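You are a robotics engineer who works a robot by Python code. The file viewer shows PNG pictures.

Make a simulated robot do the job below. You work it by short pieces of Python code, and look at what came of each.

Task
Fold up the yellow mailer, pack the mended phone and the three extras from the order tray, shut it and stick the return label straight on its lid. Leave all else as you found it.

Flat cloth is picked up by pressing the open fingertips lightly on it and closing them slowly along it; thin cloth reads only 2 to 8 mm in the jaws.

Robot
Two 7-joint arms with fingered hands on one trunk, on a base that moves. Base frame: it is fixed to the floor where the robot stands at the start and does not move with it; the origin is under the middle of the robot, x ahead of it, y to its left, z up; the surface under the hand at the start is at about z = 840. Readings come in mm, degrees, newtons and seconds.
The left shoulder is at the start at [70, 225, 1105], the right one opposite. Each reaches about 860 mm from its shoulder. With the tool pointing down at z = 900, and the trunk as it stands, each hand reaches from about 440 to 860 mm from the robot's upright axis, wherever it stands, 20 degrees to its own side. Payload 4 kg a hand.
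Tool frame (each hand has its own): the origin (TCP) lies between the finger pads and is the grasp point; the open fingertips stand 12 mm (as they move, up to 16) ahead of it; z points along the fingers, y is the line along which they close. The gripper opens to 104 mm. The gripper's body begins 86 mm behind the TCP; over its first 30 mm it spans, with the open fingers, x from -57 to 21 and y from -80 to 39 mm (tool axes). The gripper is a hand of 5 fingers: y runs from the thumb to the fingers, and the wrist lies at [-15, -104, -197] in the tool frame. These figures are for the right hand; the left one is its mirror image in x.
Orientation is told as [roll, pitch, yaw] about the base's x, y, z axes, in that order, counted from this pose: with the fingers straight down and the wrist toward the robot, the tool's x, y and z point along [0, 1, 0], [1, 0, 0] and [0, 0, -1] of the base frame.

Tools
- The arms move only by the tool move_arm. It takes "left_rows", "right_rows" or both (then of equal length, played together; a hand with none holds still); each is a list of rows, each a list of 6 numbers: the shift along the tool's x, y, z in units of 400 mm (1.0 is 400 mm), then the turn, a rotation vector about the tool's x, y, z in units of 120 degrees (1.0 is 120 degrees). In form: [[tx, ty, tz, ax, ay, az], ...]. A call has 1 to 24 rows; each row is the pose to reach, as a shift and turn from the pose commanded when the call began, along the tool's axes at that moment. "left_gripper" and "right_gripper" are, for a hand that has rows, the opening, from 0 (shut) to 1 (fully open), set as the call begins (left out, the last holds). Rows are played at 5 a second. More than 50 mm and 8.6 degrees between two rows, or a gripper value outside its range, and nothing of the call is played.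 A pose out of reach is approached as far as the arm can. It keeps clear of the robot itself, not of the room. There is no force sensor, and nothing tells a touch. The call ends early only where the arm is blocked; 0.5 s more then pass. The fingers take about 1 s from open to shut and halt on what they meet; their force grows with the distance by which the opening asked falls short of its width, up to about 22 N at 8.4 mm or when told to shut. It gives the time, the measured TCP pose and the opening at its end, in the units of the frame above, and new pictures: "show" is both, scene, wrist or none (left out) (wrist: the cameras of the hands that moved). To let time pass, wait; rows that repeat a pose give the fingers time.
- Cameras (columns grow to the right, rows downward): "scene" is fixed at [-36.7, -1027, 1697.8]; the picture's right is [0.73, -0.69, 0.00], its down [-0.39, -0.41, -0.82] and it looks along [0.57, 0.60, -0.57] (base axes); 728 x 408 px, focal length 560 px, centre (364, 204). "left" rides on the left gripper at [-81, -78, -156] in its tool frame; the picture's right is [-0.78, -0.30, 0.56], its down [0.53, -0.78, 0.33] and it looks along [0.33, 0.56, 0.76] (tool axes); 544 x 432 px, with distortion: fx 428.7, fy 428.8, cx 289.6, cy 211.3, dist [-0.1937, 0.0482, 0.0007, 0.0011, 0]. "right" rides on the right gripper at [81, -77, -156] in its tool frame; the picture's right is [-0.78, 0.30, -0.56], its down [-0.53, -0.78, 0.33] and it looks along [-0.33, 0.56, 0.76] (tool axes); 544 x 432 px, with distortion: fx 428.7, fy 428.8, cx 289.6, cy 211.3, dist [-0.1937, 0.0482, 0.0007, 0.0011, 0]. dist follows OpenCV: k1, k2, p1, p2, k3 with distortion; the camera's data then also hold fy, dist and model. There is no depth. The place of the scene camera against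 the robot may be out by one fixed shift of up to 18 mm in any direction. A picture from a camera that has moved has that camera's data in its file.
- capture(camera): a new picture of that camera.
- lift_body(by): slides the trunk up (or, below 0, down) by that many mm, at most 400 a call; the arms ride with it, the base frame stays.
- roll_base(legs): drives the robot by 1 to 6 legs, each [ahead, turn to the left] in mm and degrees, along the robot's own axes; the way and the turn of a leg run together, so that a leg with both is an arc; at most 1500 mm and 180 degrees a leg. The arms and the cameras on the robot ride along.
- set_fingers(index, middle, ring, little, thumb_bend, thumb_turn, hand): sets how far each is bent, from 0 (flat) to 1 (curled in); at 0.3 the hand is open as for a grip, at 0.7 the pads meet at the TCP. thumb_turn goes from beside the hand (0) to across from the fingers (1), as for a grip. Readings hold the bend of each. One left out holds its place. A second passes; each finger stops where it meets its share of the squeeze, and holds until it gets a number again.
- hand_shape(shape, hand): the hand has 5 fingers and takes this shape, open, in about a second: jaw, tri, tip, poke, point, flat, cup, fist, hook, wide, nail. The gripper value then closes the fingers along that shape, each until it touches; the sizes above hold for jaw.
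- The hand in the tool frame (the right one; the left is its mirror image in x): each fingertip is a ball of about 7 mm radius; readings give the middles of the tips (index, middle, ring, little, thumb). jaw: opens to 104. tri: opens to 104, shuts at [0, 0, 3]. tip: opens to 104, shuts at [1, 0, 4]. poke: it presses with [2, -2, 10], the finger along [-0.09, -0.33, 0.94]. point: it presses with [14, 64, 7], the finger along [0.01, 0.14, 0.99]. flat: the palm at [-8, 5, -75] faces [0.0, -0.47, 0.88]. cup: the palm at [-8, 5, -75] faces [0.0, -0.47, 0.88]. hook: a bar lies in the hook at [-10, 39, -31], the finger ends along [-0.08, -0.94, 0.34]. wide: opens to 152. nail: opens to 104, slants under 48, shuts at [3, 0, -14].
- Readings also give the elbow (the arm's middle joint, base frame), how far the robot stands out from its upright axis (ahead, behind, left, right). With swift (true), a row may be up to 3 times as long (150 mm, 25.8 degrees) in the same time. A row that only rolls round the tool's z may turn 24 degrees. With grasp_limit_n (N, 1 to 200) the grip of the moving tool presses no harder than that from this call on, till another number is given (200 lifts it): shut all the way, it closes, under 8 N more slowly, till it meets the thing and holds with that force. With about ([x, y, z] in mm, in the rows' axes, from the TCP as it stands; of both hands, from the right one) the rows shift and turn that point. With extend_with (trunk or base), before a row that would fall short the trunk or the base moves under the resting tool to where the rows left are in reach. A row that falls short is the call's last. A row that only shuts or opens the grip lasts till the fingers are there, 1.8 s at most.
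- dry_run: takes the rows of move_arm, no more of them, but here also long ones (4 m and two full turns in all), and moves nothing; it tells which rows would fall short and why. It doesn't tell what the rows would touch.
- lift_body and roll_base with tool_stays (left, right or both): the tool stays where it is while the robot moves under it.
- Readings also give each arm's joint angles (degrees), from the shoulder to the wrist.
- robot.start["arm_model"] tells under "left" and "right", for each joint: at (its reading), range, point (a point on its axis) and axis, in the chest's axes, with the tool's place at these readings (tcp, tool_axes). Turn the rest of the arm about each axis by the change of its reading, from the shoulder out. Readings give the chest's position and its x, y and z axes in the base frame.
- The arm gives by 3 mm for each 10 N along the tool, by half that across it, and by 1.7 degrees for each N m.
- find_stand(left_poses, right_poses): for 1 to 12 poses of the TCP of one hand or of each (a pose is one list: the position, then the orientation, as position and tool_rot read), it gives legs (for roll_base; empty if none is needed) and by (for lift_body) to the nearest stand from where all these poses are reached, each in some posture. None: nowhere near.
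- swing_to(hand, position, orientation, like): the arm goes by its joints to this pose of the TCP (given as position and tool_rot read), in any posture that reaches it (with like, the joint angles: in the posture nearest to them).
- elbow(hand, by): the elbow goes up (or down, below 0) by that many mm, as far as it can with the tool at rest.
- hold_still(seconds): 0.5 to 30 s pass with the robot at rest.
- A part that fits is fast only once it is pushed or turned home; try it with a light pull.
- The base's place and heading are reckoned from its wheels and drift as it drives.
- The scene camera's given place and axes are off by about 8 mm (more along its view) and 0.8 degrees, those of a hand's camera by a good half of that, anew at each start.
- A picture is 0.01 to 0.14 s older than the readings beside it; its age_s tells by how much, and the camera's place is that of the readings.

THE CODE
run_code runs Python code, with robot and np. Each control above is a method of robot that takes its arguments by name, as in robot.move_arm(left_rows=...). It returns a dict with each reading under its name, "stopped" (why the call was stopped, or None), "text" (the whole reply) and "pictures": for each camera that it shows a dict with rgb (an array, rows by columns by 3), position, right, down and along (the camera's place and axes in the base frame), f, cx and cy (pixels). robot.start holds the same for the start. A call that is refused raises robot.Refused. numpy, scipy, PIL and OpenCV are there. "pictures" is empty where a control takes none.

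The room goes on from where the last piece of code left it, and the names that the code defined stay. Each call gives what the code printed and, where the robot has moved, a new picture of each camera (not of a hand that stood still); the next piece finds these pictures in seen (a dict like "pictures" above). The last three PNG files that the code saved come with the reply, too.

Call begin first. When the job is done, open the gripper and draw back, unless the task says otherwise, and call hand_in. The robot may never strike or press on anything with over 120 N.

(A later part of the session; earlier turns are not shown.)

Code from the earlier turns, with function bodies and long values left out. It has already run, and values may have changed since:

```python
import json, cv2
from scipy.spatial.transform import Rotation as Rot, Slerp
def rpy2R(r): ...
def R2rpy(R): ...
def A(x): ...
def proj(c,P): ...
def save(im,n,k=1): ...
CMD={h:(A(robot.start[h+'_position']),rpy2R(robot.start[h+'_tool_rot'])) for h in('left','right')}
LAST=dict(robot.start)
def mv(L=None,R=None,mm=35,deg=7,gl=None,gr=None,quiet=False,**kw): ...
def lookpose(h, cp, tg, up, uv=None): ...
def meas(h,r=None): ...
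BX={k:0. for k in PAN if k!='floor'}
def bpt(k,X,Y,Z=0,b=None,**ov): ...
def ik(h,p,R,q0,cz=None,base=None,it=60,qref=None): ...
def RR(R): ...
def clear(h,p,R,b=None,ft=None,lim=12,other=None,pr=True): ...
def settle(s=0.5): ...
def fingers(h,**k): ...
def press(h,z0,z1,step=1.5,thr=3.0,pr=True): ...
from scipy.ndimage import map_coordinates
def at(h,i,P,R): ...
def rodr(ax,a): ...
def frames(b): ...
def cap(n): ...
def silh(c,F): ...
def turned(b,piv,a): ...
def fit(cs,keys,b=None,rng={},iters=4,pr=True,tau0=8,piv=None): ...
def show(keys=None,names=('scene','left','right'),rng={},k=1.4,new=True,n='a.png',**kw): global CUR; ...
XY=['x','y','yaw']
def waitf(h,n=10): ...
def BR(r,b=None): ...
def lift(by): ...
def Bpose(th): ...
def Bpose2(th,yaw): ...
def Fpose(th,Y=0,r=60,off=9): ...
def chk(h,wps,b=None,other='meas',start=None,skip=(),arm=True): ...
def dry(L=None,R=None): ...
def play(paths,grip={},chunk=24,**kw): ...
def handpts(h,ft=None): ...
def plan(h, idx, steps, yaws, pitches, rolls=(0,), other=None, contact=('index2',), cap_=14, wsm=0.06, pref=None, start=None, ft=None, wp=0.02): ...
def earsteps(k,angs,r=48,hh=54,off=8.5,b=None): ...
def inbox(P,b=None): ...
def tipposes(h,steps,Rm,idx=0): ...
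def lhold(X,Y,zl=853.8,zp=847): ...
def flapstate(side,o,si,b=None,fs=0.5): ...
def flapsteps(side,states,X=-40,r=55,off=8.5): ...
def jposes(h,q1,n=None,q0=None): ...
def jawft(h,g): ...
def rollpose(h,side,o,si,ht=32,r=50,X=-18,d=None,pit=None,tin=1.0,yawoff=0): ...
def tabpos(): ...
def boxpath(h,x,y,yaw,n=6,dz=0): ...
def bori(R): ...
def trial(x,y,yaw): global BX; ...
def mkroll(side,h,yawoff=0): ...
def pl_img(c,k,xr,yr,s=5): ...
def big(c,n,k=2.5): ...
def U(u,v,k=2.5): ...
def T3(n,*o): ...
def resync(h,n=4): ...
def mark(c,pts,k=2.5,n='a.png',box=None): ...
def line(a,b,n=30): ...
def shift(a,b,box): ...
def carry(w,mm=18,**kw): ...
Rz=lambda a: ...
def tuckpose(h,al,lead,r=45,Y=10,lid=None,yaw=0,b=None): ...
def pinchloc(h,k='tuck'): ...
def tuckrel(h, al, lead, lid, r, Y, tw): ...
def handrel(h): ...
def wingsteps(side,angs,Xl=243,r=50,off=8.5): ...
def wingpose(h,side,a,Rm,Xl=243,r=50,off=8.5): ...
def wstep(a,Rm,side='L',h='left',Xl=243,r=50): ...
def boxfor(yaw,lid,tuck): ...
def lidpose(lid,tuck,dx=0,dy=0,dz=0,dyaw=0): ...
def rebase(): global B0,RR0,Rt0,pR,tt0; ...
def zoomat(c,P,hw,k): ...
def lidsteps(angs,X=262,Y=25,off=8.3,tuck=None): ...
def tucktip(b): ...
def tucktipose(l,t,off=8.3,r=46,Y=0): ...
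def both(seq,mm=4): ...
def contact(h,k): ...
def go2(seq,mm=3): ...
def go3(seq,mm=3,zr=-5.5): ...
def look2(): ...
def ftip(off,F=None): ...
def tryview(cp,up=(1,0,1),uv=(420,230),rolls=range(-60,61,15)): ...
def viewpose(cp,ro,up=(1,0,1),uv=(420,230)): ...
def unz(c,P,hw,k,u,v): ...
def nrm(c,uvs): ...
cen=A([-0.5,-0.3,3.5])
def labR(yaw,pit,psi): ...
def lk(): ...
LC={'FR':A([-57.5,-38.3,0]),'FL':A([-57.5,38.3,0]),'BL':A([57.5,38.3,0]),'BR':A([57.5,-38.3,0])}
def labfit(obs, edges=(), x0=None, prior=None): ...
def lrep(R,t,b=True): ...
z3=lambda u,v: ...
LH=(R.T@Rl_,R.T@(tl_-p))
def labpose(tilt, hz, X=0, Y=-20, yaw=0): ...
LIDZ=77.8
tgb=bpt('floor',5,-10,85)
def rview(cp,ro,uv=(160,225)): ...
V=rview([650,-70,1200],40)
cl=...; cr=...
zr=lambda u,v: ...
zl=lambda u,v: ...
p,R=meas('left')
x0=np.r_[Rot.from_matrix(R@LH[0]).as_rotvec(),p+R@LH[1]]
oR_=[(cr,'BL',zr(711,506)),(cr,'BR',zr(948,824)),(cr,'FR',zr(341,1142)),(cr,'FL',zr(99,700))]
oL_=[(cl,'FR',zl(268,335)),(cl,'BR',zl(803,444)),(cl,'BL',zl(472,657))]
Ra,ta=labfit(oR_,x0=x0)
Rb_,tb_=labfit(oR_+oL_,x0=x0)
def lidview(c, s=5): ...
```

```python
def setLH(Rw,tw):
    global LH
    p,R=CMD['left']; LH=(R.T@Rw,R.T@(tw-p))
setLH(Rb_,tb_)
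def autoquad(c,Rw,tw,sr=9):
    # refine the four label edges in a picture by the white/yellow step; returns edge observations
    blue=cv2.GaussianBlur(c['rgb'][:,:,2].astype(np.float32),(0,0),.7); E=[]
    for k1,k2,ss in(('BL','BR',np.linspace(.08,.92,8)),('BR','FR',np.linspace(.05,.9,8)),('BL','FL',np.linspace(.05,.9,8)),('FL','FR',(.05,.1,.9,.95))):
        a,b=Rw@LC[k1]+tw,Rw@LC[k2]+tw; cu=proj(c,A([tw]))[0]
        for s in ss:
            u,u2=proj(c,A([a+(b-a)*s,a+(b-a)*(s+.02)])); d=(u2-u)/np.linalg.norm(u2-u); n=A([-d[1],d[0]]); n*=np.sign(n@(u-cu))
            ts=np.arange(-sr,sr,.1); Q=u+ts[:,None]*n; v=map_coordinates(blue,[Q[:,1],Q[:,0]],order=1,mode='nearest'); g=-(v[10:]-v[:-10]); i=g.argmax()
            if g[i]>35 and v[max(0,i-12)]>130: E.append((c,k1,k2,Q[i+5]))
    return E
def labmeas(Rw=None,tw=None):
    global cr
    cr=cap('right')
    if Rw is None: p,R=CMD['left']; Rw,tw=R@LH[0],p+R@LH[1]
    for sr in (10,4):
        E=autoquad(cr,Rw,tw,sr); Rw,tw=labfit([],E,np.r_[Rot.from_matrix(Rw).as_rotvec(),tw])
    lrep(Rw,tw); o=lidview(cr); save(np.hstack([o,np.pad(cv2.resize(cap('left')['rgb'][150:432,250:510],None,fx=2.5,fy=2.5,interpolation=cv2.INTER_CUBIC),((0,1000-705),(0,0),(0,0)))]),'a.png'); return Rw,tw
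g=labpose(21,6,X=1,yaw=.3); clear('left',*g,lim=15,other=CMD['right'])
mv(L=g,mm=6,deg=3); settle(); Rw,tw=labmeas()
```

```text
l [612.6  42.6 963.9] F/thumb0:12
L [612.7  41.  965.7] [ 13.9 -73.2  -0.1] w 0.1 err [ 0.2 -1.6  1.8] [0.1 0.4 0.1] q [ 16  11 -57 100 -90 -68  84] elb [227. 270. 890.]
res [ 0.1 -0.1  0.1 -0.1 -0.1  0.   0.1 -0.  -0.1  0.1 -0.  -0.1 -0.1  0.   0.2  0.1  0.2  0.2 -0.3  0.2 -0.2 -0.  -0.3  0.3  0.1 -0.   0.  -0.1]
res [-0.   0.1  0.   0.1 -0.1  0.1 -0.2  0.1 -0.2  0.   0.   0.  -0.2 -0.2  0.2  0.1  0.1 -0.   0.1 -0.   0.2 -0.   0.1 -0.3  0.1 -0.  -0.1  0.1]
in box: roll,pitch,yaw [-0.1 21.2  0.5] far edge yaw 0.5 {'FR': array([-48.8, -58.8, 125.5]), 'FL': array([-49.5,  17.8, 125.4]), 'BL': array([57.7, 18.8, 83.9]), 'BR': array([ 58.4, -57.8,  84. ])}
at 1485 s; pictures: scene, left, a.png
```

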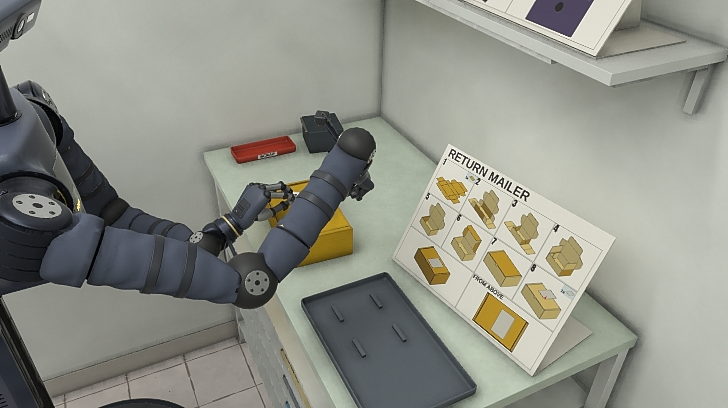

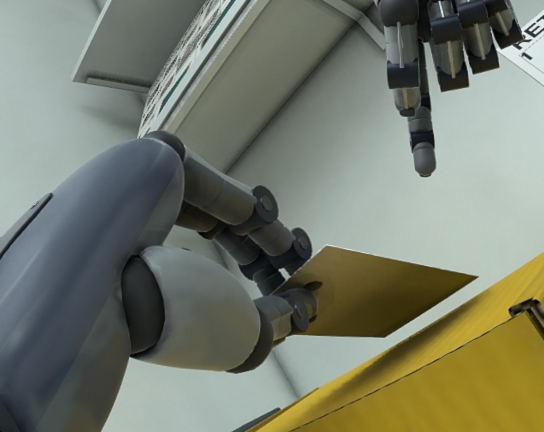

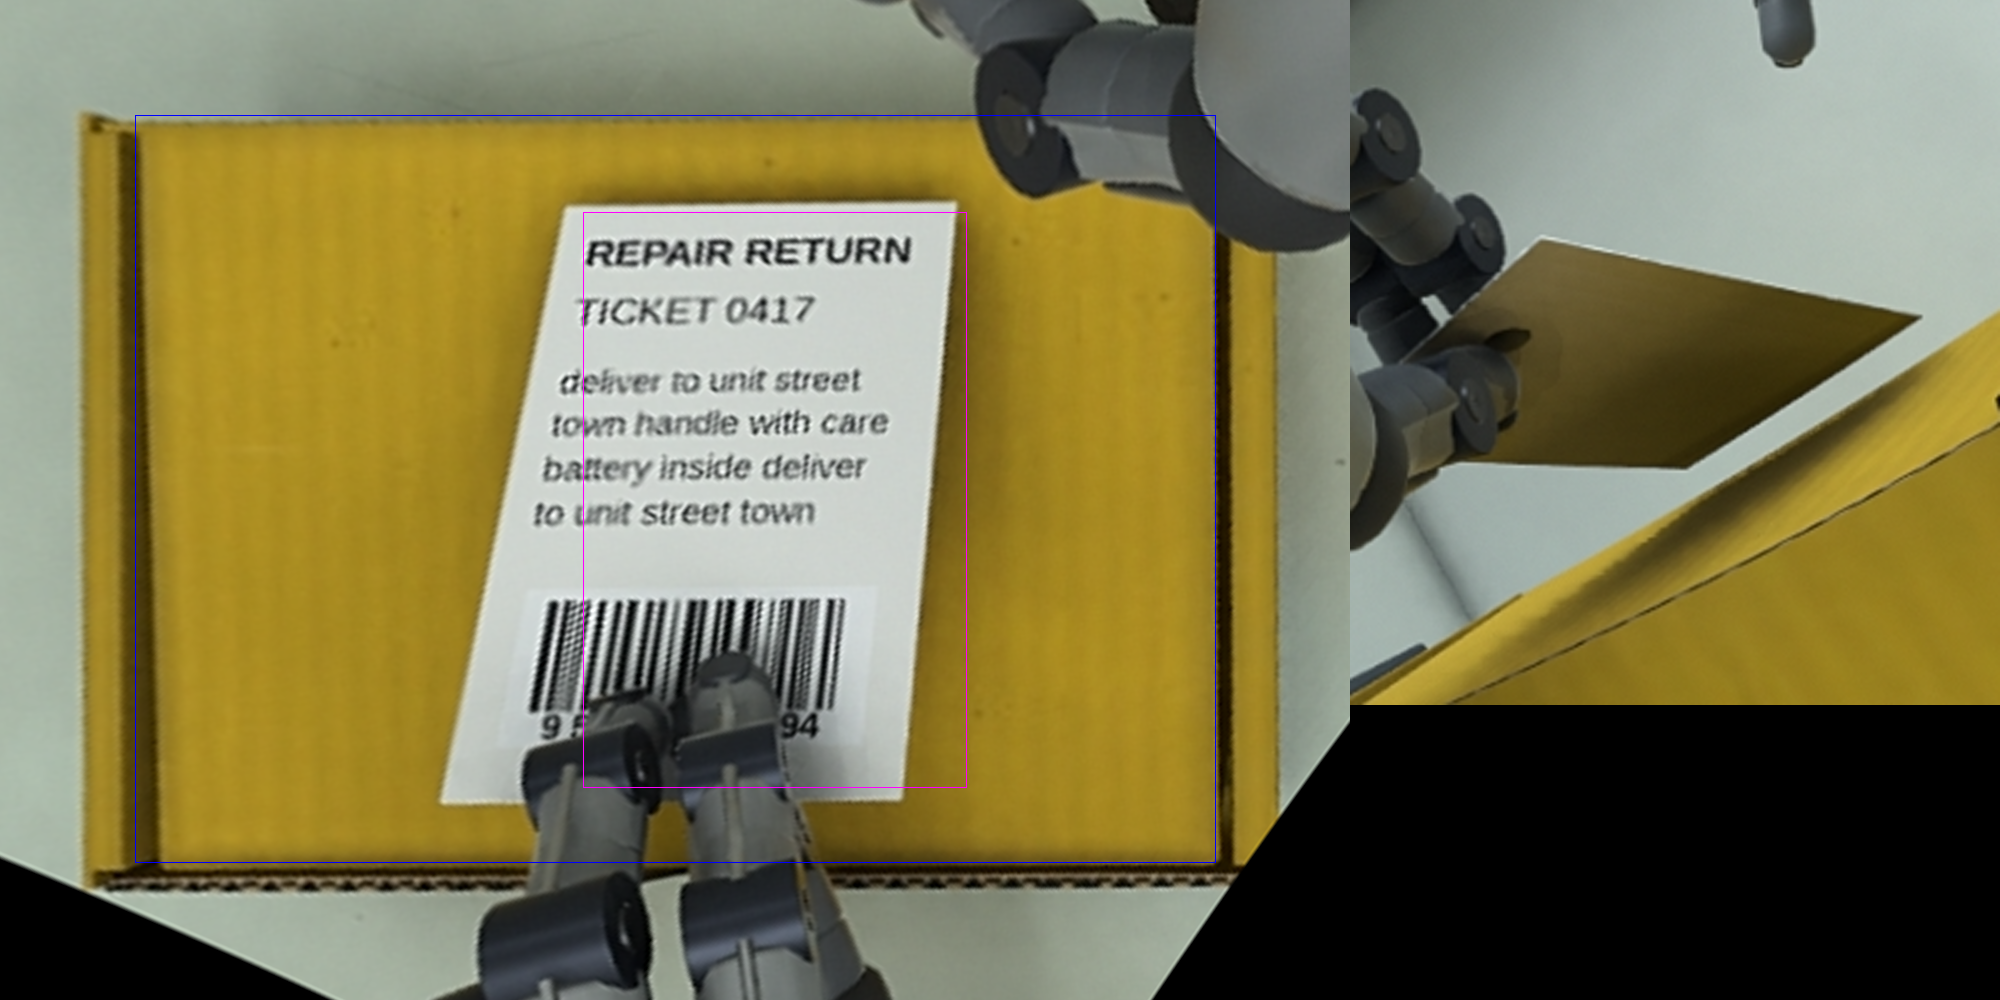

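```python
setLH(Rw,tw)
g=labpose(21,-2,X=0.5,yaw=.35); clear('left',*g,lim=15,other=CMD['right'])
mv(L=g,mm=2,deg=3); settle(1); Rw,tw=labmeas()
```

```text
l [612.4  42.5 955.4] F/thumb0:4 tuck/thumb0:10 lid/thumb0:10
L [613.1  42.8 957.9] [ 13.  -73.5   0.6] w 0.1 err [0.8 0.4 2.5] [-0.2  0.2  0.1] q [ 16  11 -57  98 -91 -69  86] elb [228. 271. 892.]
res [ 0.   0.2 -0.  -0.1 -0.1 -0.  -0.   0.  -0.1 -0.   0.  -0.3  0.1  0.1  0.1  0.  -0.1 -0.1  0.3  0.2  0.   0.1  0.1 -0.3  0.1 -0.1 -0.1  0.1]
res [ 0.2  0.1  0.1 -0.1 -0.2 -0.1 -0.   0.1  0.1  0.  -0.1  0.   0.1  0.1 -0.2 -0.1 -0.2 -0.1  0.2  0.2 -0.2  0.2  0.2 -0.2 -0.1 -0.3  0.2  0. ]
in box: roll,pitch,yaw [-0.2 20.7  0.4] far edge yaw 0.5 {'FR': array([-48.9, -58.4, 117.5]), 'FL': array([-49.6,  18.2, 117.2]), 'BL': array([57.9, 19. , 76.6]), 'BR': array([ 58.6, -57.6,  76.9])}
at 1487 s; pictures: scene, left, a.png
```

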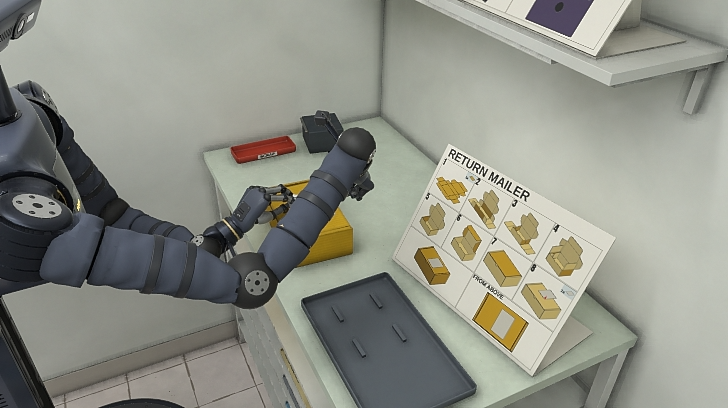

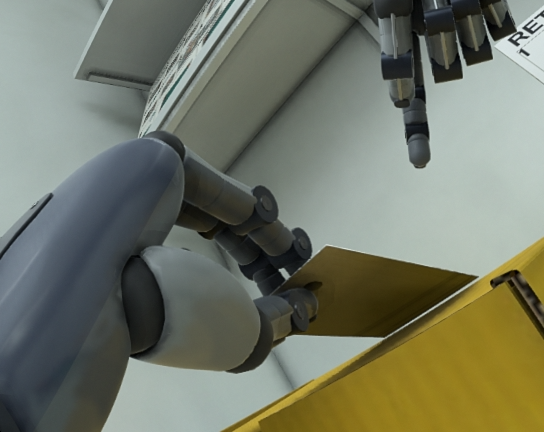

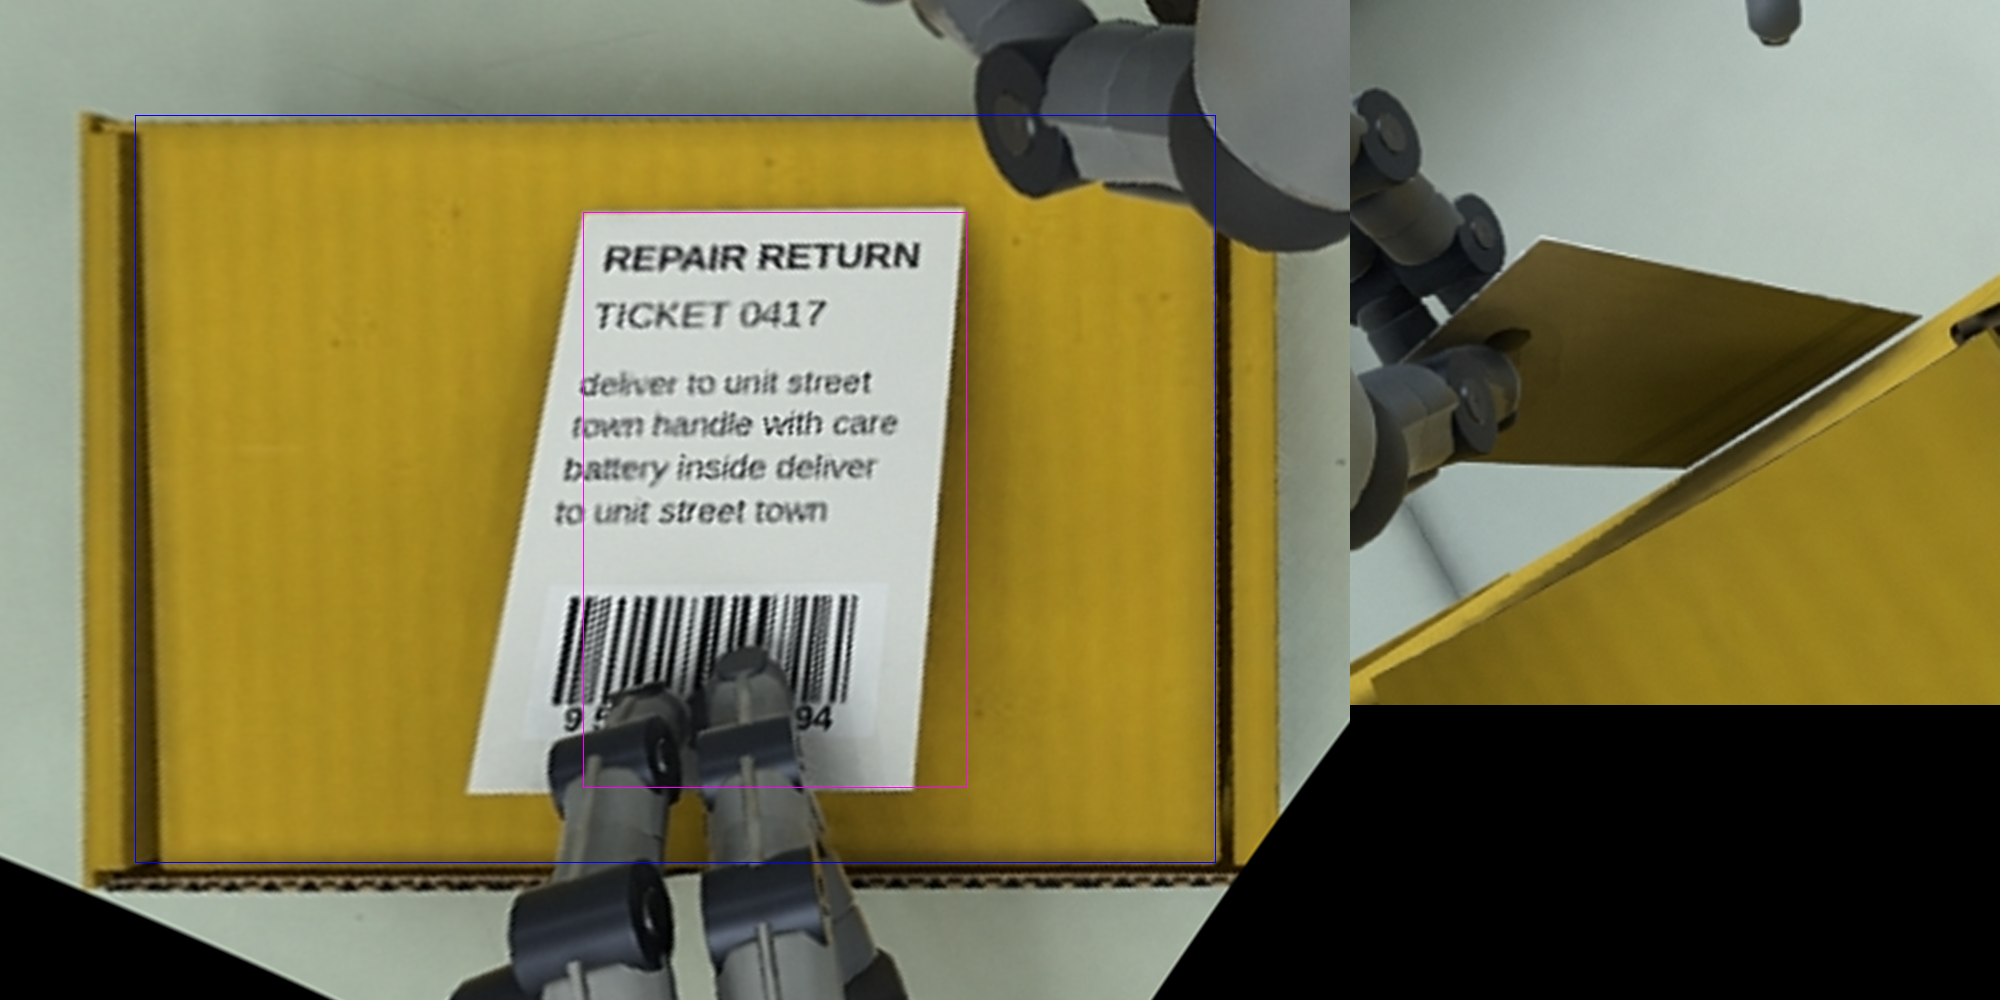

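```python
setLH(Rw,tw); Xb=BR([0,0,0])@[0,1,0]; Yb=BR([0,0,0])@[1,0,0]
pC,RC=CMD['left']; FAR=Rw@A([57.5,0,0])+tw; PIN=pC+RC@cen; th0=20.7
print('pinch in label',Rw.T@(PIN-tw))
def lowpose(th,dl,dz=-3):
    P=FAR+A([0,0,dz])+rodr(Yb,np.radians(th-th0))@(PIN-FAR); return at('left',cen,P,rodr(Yb,np.radians(dl))@RC)
LW=[lowpose(22.4,2.5),lowpose(19,6),lowpose(15.5,10),lowpose(12.5,14)]
for g in LW: print(R2rpy(g[1]).round(),inbox(g[0]).round(1)); clear('left',*g,lim=15,other=CMD['right'])
mv(L=LW[:2],mm=2,deg=1.5); settle(); Rw,tw=labmeas(Rw,tw)
```

```text
pinch in label [-42.9  -1.9  -1.2]
[ 14. -71.  -1.] [-38.2 -22.5 112.4]
   l [613.5  42.4 955.4] F/thumb0:5 tuck/thumb0:12 lid/thumb0:12
[ 15. -68.  -1.] [-40.1 -22.5 106.9]
   l [611.5  42.6 949.9] F/thumb0:5 lid/thumb1:10 tuck/thumb0:11
[ 16. -64.  -2.] [-41.7 -22.5 101.3]
   l [609.9  42.7 944.3] F/thumb1:2 lid/thumb1:6 tuck/thumb1:8
[ 16. -60.  -2.] [-42.8 -22.5  96.4]
   l [608.8  42.8 939.4] F/thumb1:-1 lid/thumb1:2 tuck/thumb1:5
L [610.8  41.3 951.3] [ 14.8 -67.8  -1.1] w 0.1 err [-0.8 -1.3  1.4] [-0.1 -0.   0.1] q [ 14  10 -56 102 -85 -67  79] elb [223. 265. 890.]
res [ 0.1 -0.2  0.1 -0.  -0.1 -0.1 -0.1  0.2  0.2 -0.2  0.  -0.2 -0.   0.1  0.1 -0.   0.1  0.   0.1 -0.3 -0.3  0.1 -0.   0.2  0.1 -0.1]
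res [-0.   0.1 -0.1  0.1  0.1  0.  -0.  -0.2  0.3 -0.1 -0.1 -0.  -0.1  0.   0.   0.   0.1 -0.   0.2 -0.1 -0.1  0.1  0.1 -0.  -0.1 -0.2  0.2 -0.1]
in box: roll,pitch,yaw [ 1.2 17.3  0.8] far edge yaw 0.4 {'FR': array([-50.8, -59.3, 109.2]), 'FL': array([-51.3,  17.3, 110.7]), 'BL': array([58.4, 18.7, 76.5]), 'BR': array([ 59. , -57.8,  75. ])}
at 1488 s; pictures: scene, left, a.png
```

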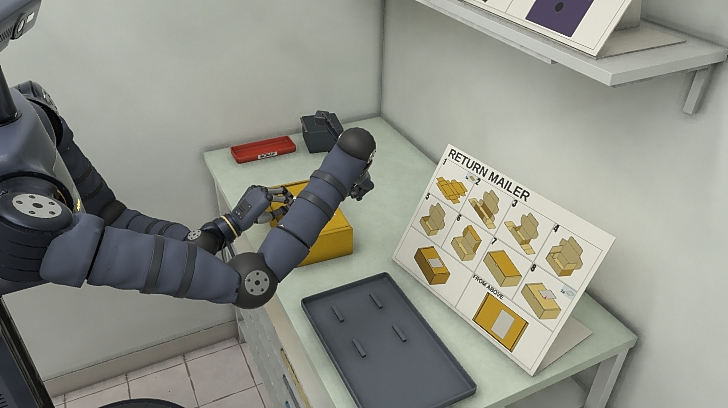

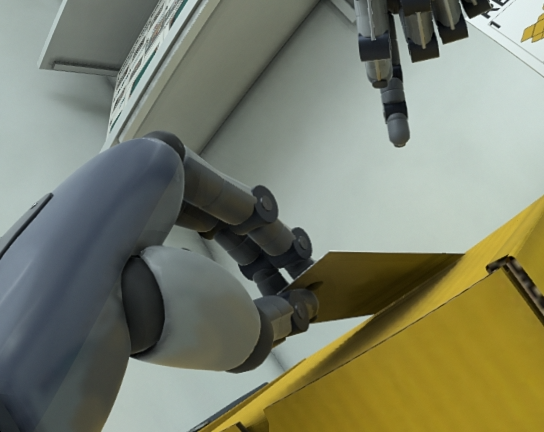

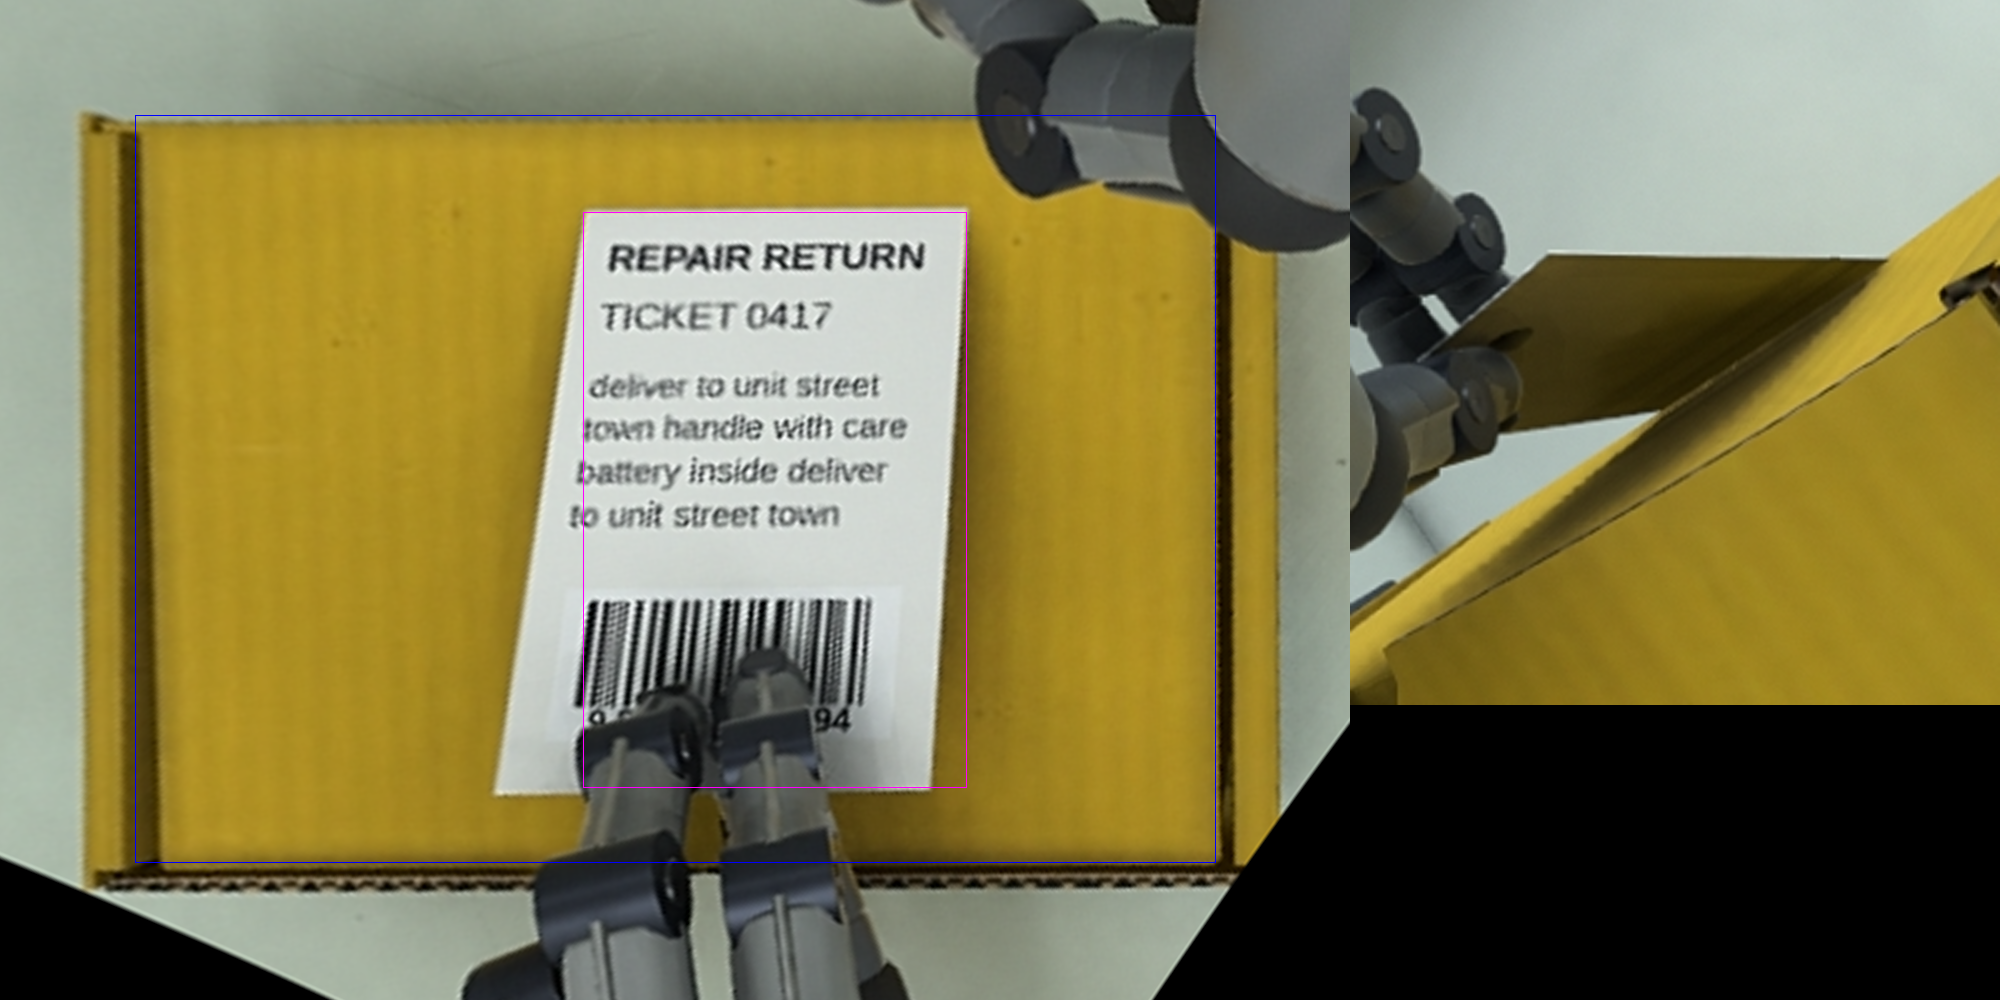

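```python
mv(L=LW[2],mm=2,deg=1.5); settle(); Rw,tw=labmeas(Rw,tw)
nl=Rw[:,2]; PT_=Rw@A([57.5-13,0,0])+tw
def rt(off,Rm): return at('right',0,PT_+nl*7+A([0,0,off]),Rm)
for Rm in (CMD['right'][1],rpy2R([20,5,40]),rpy2R([10,0,50])):
    g=rt(0,Rm); clear('right',*g,other=CMD['left'],lim=30); q,e,el=ik('right',*g,LAST['right_joint angles']); print(q.round(),round(e,1))
```

```text
L [608.9  41.5 945.6] [ 15.9 -63.6  -2.2] w 0.1 err [-1.  -1.2  1.3] [0.1 0.2 0. ] q [ 13  10 -54 104 -80 -66  74] elb [216. 265. 886.]
res [-0.1  0.2 -0.1 -0.1  0.1 -0.2 -0.1  0.2  0.1  0.2 -0.2  0.   0.1 -0.1  0.1 -0.2  0.2 -0.2  0.1 -0.1 -0.3 -0.2  0.3  0.1 -0.1  0.1 -0. ]
res [ 0.1  0.2  0.1  0.  -0.1 -0.2 -0.1  0.1  0.2  0.  -0.1 -0.2  0.  -0.2 -0.1  0.   0.1  0.   0.2 -0.3  0.1 -0.   0.1  0.  -0.2 -0.2  0.   0.2]
in box: roll,pitch,yaw [ 1.6 13.3  1. ] far edge yaw 0.6 {'FR': array([-52.8, -58.9, 101.4]), 'FL': array([-53.6,  17.7, 103.4]), 'BL': array([58.3, 19.7, 77. ]), 'BR': array([ 59.1, -56.9,  75. ])}
   r [649.6  -1.4 937.2] lid/index2:2 B/index1:17 OTHER(-20)index2/thumb1:19 iR/little0:25 sR/little0:25 oR/little0:27 wR/little0:28
[ 51.  11. -34.  76.  56. -86.  21.] 0.4
   r [659.2 -11.8 929.3] lid/index2:2 B/index1:20 OTHER(-20)index2/thumb1:21 iR/little0:29 sR/little0:29
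[ 51.  12. -36.  76.  57. -82.   4.] 0.3
   r [669.2 -18.3 926.1] lid/index2:2 B/index2:21 OTHER(-20)index2/thumb1:25
[ 51.  13. -38.  78.  57. -78. -10.] 0.0
at 1490 s; pictures: scene, left, a.png
```

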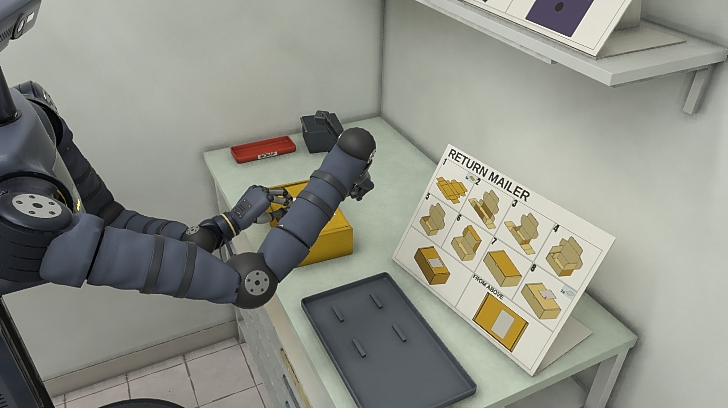

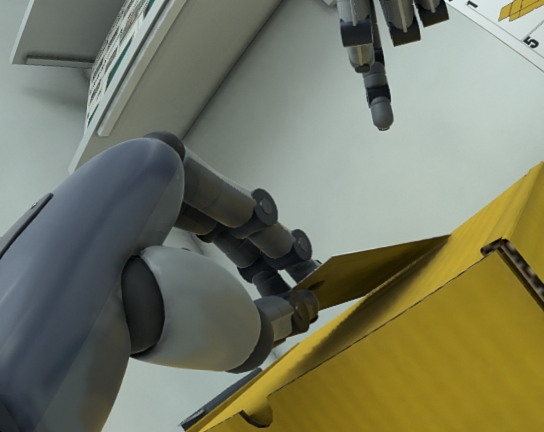

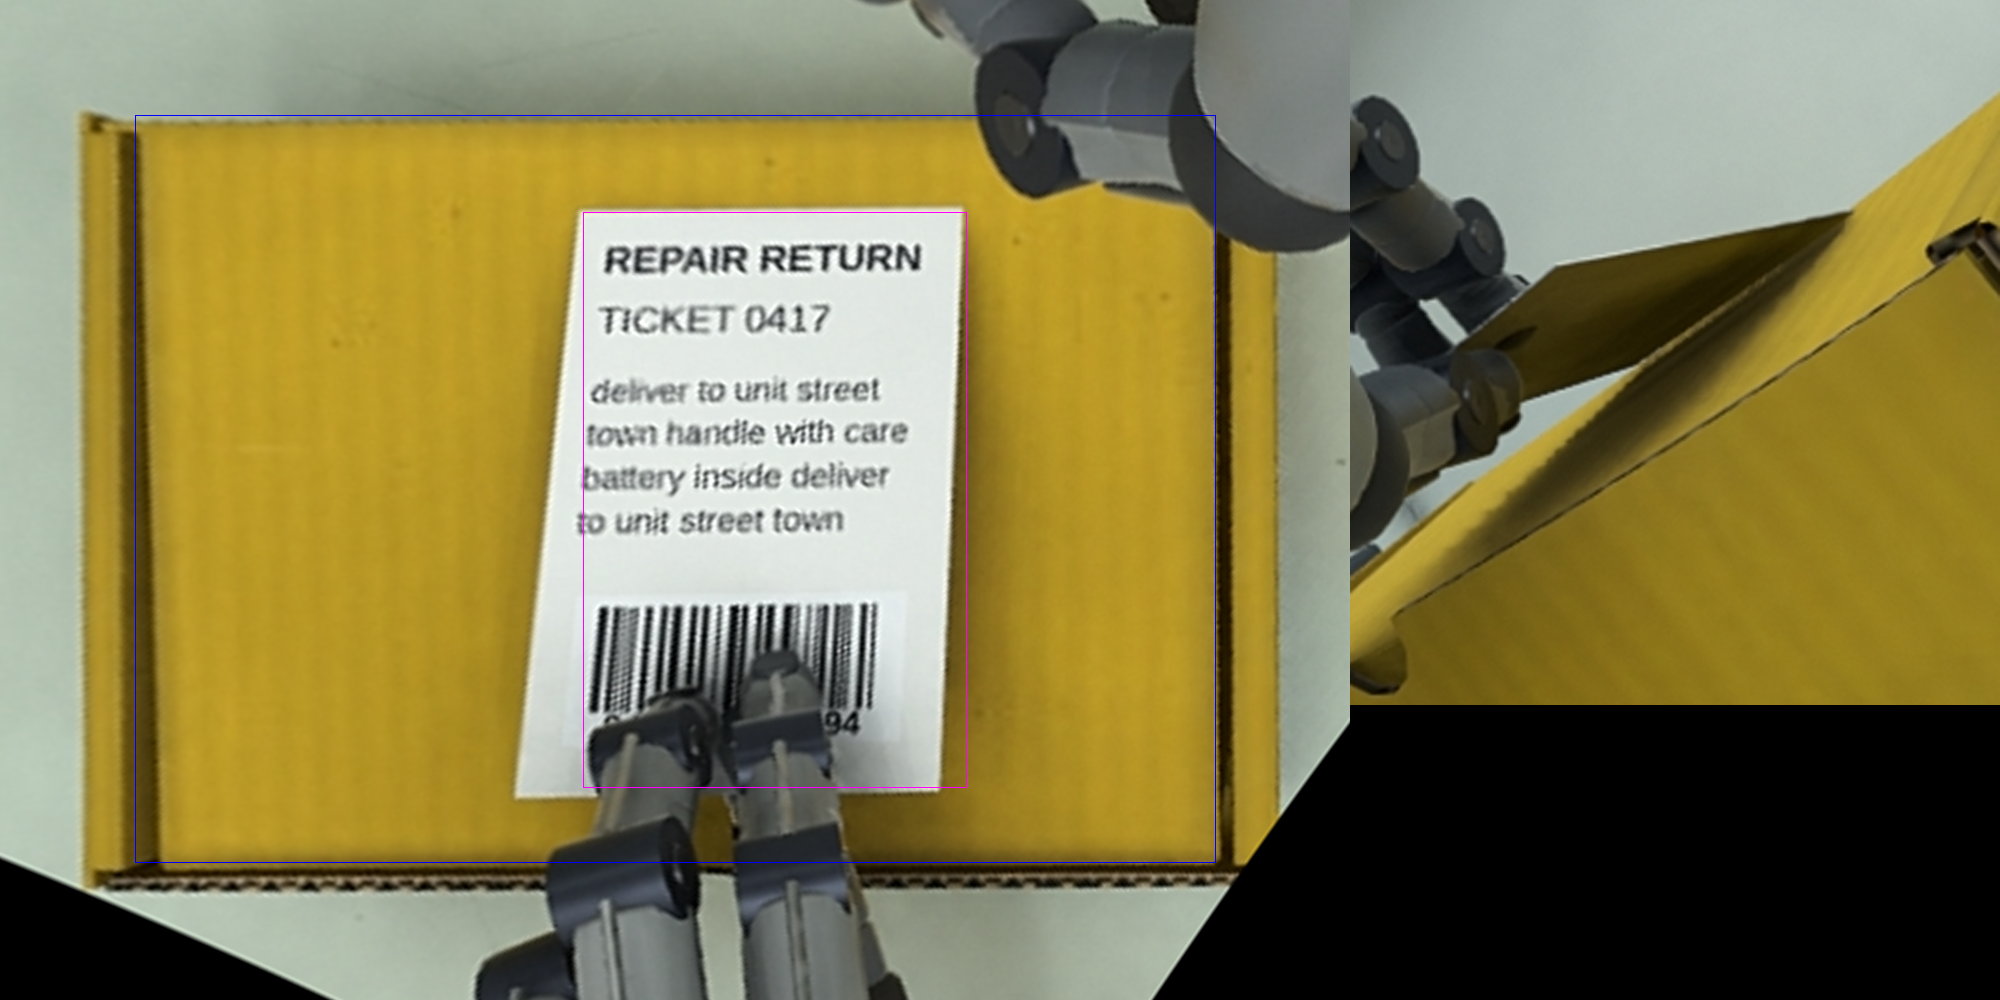

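```python
RP=rpy2R([20,5,40]); w=[rt(40,RP),rt(9,RP)]; chk('right',w)
mv(R=w,mm=12); settle(); resync('right',2)
z=CMD['right'][0][2]; press('right',z-4,z-16,1.2,2.0); print(LAST['right_fingertips'][0])
p,R=meas('right'); print('tip in box',inbox(p+R@A(LAST['right_fingertips'][0])).round(1))
cr=cap('right'); save(np.hstack([lidview(cr),np.pad(cv2.resize(cap('left')['rgb'][150:432,250:510],None,fx=2.5,fy=2.5,interpolation=cv2.INTER_CUBIC),((0,1000-705),(0,0),(0,0)))]),'a.png')
```

```text
chk r lid/index2:11@[659 -12 938] ikerr 0 elbv -282 q [ 52  12 -36  77  58 -82   4]
R [659.4 -11.9 936.3] [20.1  4.9 39.9] w 0.0 err [ 0.2 -0.1 -2. ] [ 0.1 -0.  -0.1] q [ 52  12 -36  76  57 -82   4] elb [ 396. -281. 1014.]
resync right [ 0.4  0.4 -1.3] [0.6 0.6 0.6] [ 0.2 -0.1 -0.1]
934.3:0.8 933.1:1.2 931.9:2.2 
R [658.8 -12.9 934.1] [19.8  5.3 39.9] w 0.0 err [-0.4 -1.1  2.2] [-0.3  0.1 -0.1] q [ 52  12 -36  76  57 -82   4] elb [ 396. -280. 1014.]
[13.6, 62.7, -0.3]
tip in box [ 47.4 -20.2  90.2]
at 1499 s; pictures: scene, right, a.png
```

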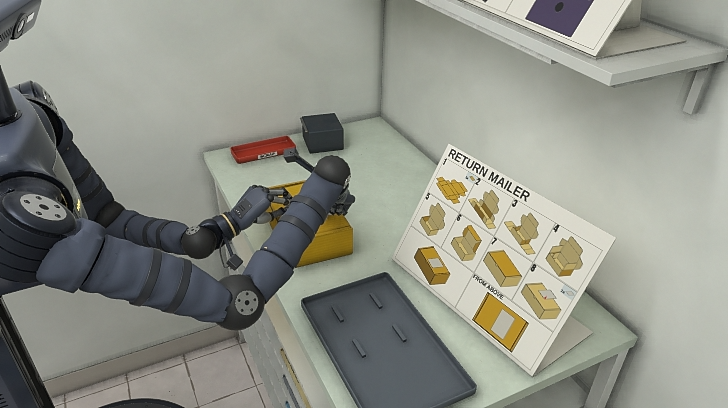

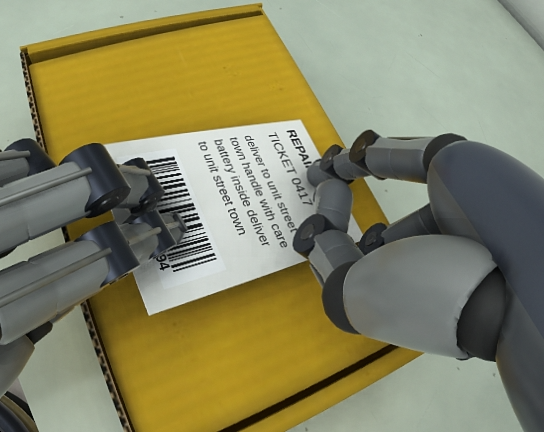

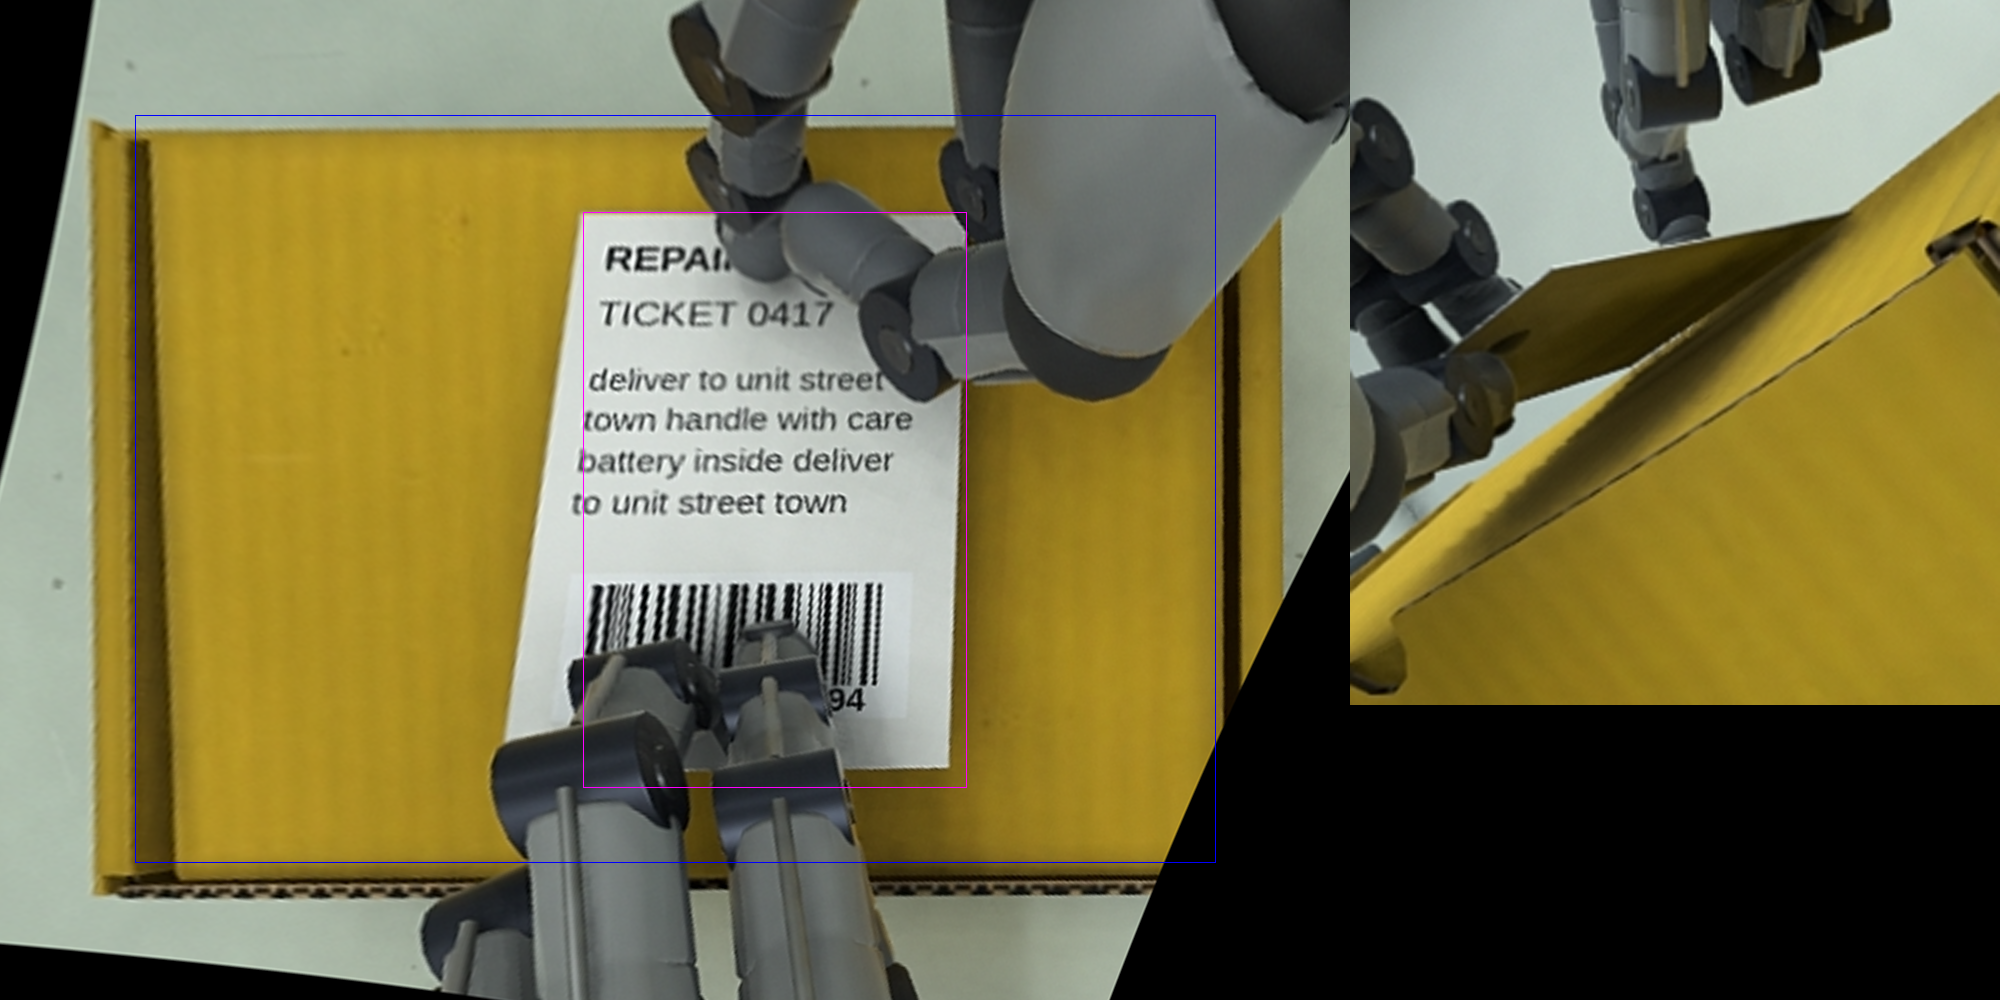

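```python
z=CMD['right'][0][2]; press('right',z-1.3,z-10,1.3,3.6); print(LAST['right_fingertips'][0])
p,R=meas('right'); print('tip in box',inbox(p+R@A(LAST['right_fingertips'][0])).round(1))
def lv():
    global cr
    cr=cap('right'); save(np.hstack([lidview(cr),np.pad(cv2.resize(cap('left')['rgb'][150:432,250:510],None,fx=2.5,fy=2.5,interpolation=cv2.INTER_CUBIC),((0,1000-705),(0,0),(0,0)))]),'a.png')
lv()
```

```text
930.6:2.1 929.3:2.2 928.0:2.2 926.7:2.4 925.4:3.5 924.1:4.5 
R [658.8 -12.9 928.6] [19.9  4.7 39.8] w 0.1 err [-0.4 -1.1  4.5] [ 0.1 -0.3 -0.2] q [ 51  12 -36  76  57 -81   4] elb [ 389. -285. 1010.]
[14.1, 62.7, 0.0]
tip in box [ 47.1 -19.8  85.2]
at 1505 s; pictures: scene, right, a.png
```

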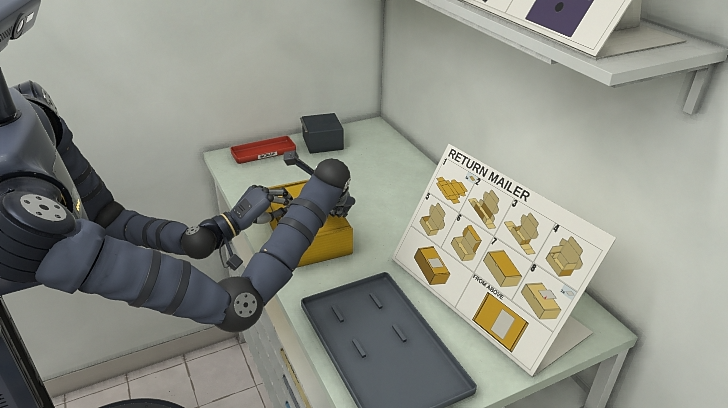

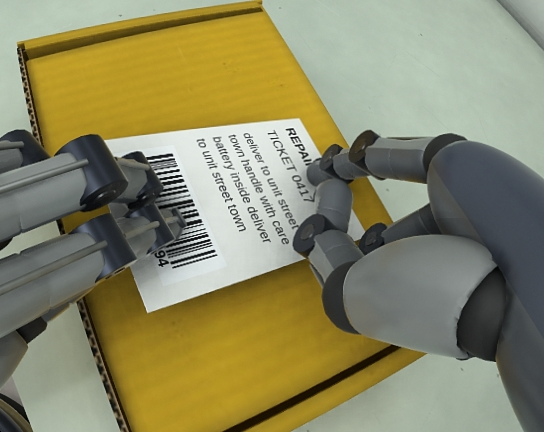

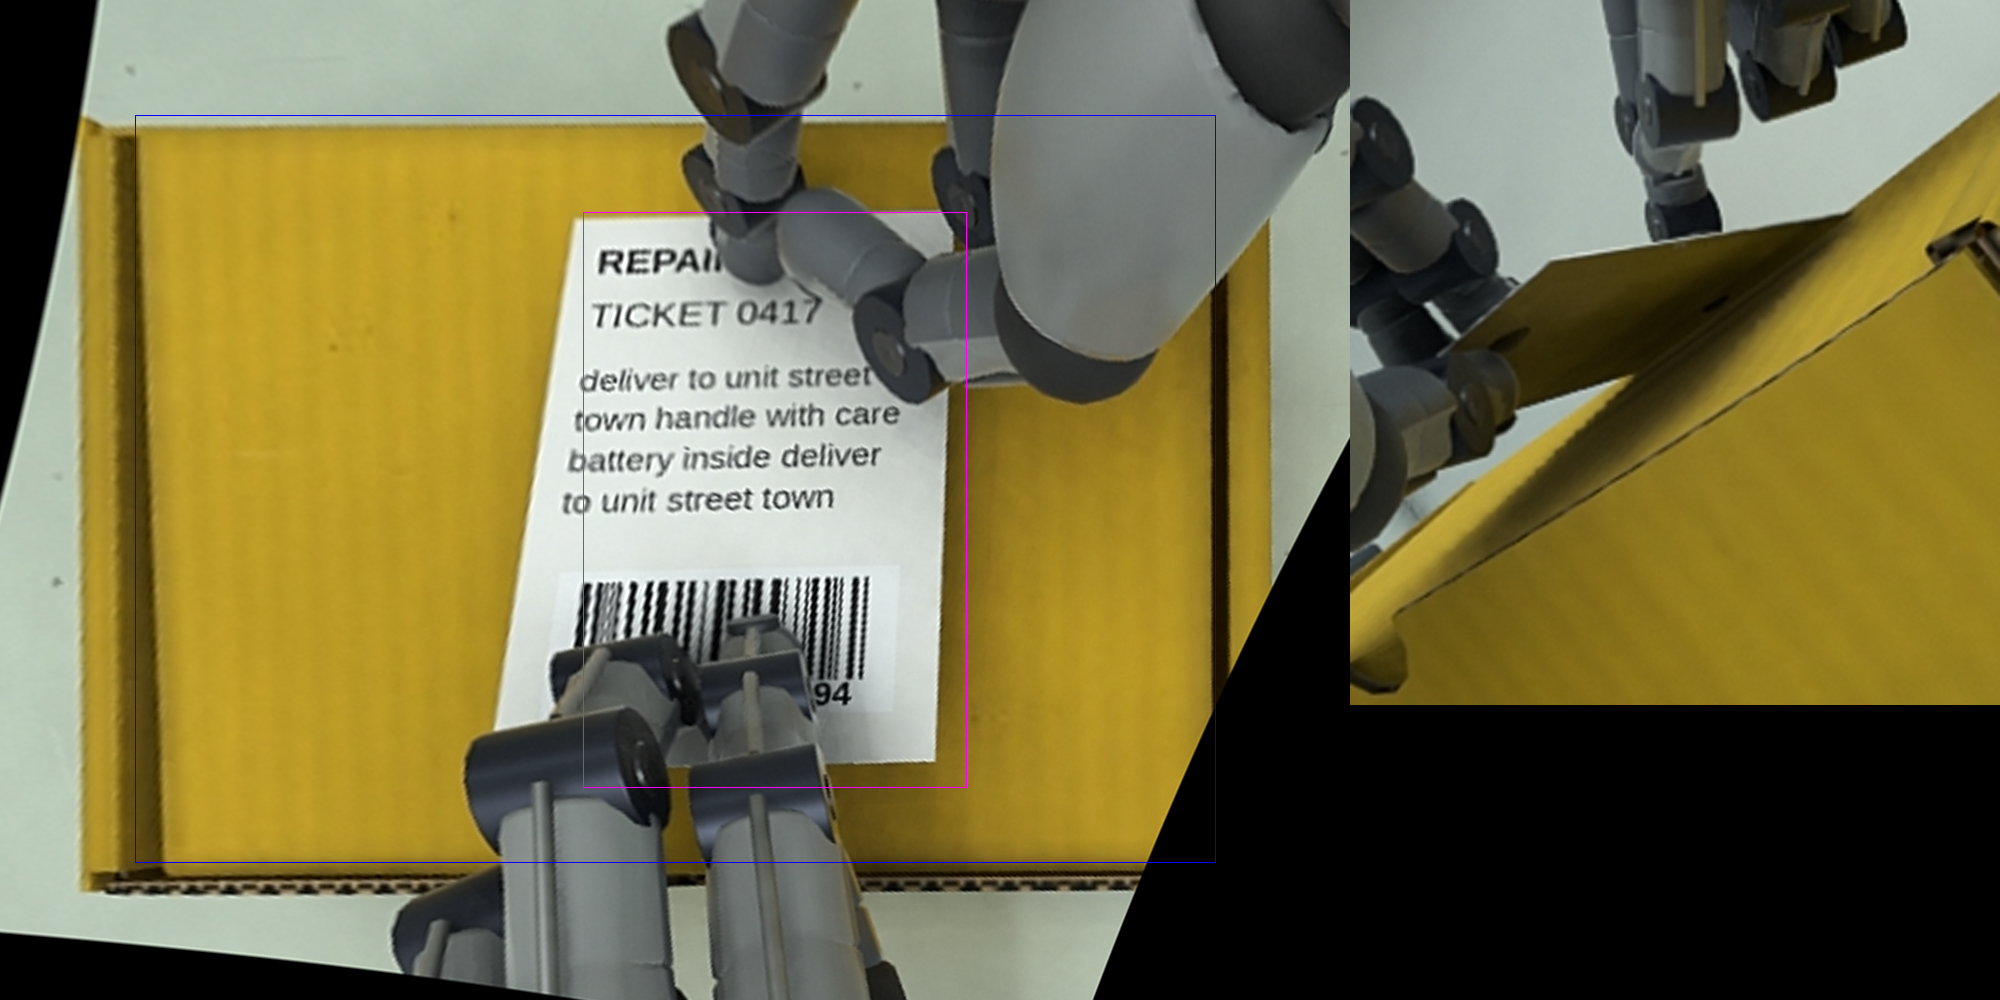

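```python
mv(L=(CMD['left'][0]+Yb*1.2,None),quiet=True); settle()
print({k:v for k,v in LAST.items() if k.startswith('left') and ('bend' in k or 'finger' in k)})
fingers('left',index=0.55,middle=0.55); settle(); print(LAST['left_fingertips']); lv()
```

```text
{'left_bend': [0.7, 0.71, 1.0, 1.0, 0.7, 1.0], 'left_fingertips': [[-8.1, 4.8, 4.0], [9.2, 4.6, 2.6], [24.9, -4.5, -66.4], [37.4, -6.5, -71.2], [1.1, -6.3, 3.0]]}
[[-9.9, 24.1, 4.9], [6.6, 23.3, 4.6], [24.9, -4.5, -66.4], [35.6, -5.6, -70.6], [1.6, -7.1, 3.2]]
at 1508 s; pictures: scene, right, left, a.png
```

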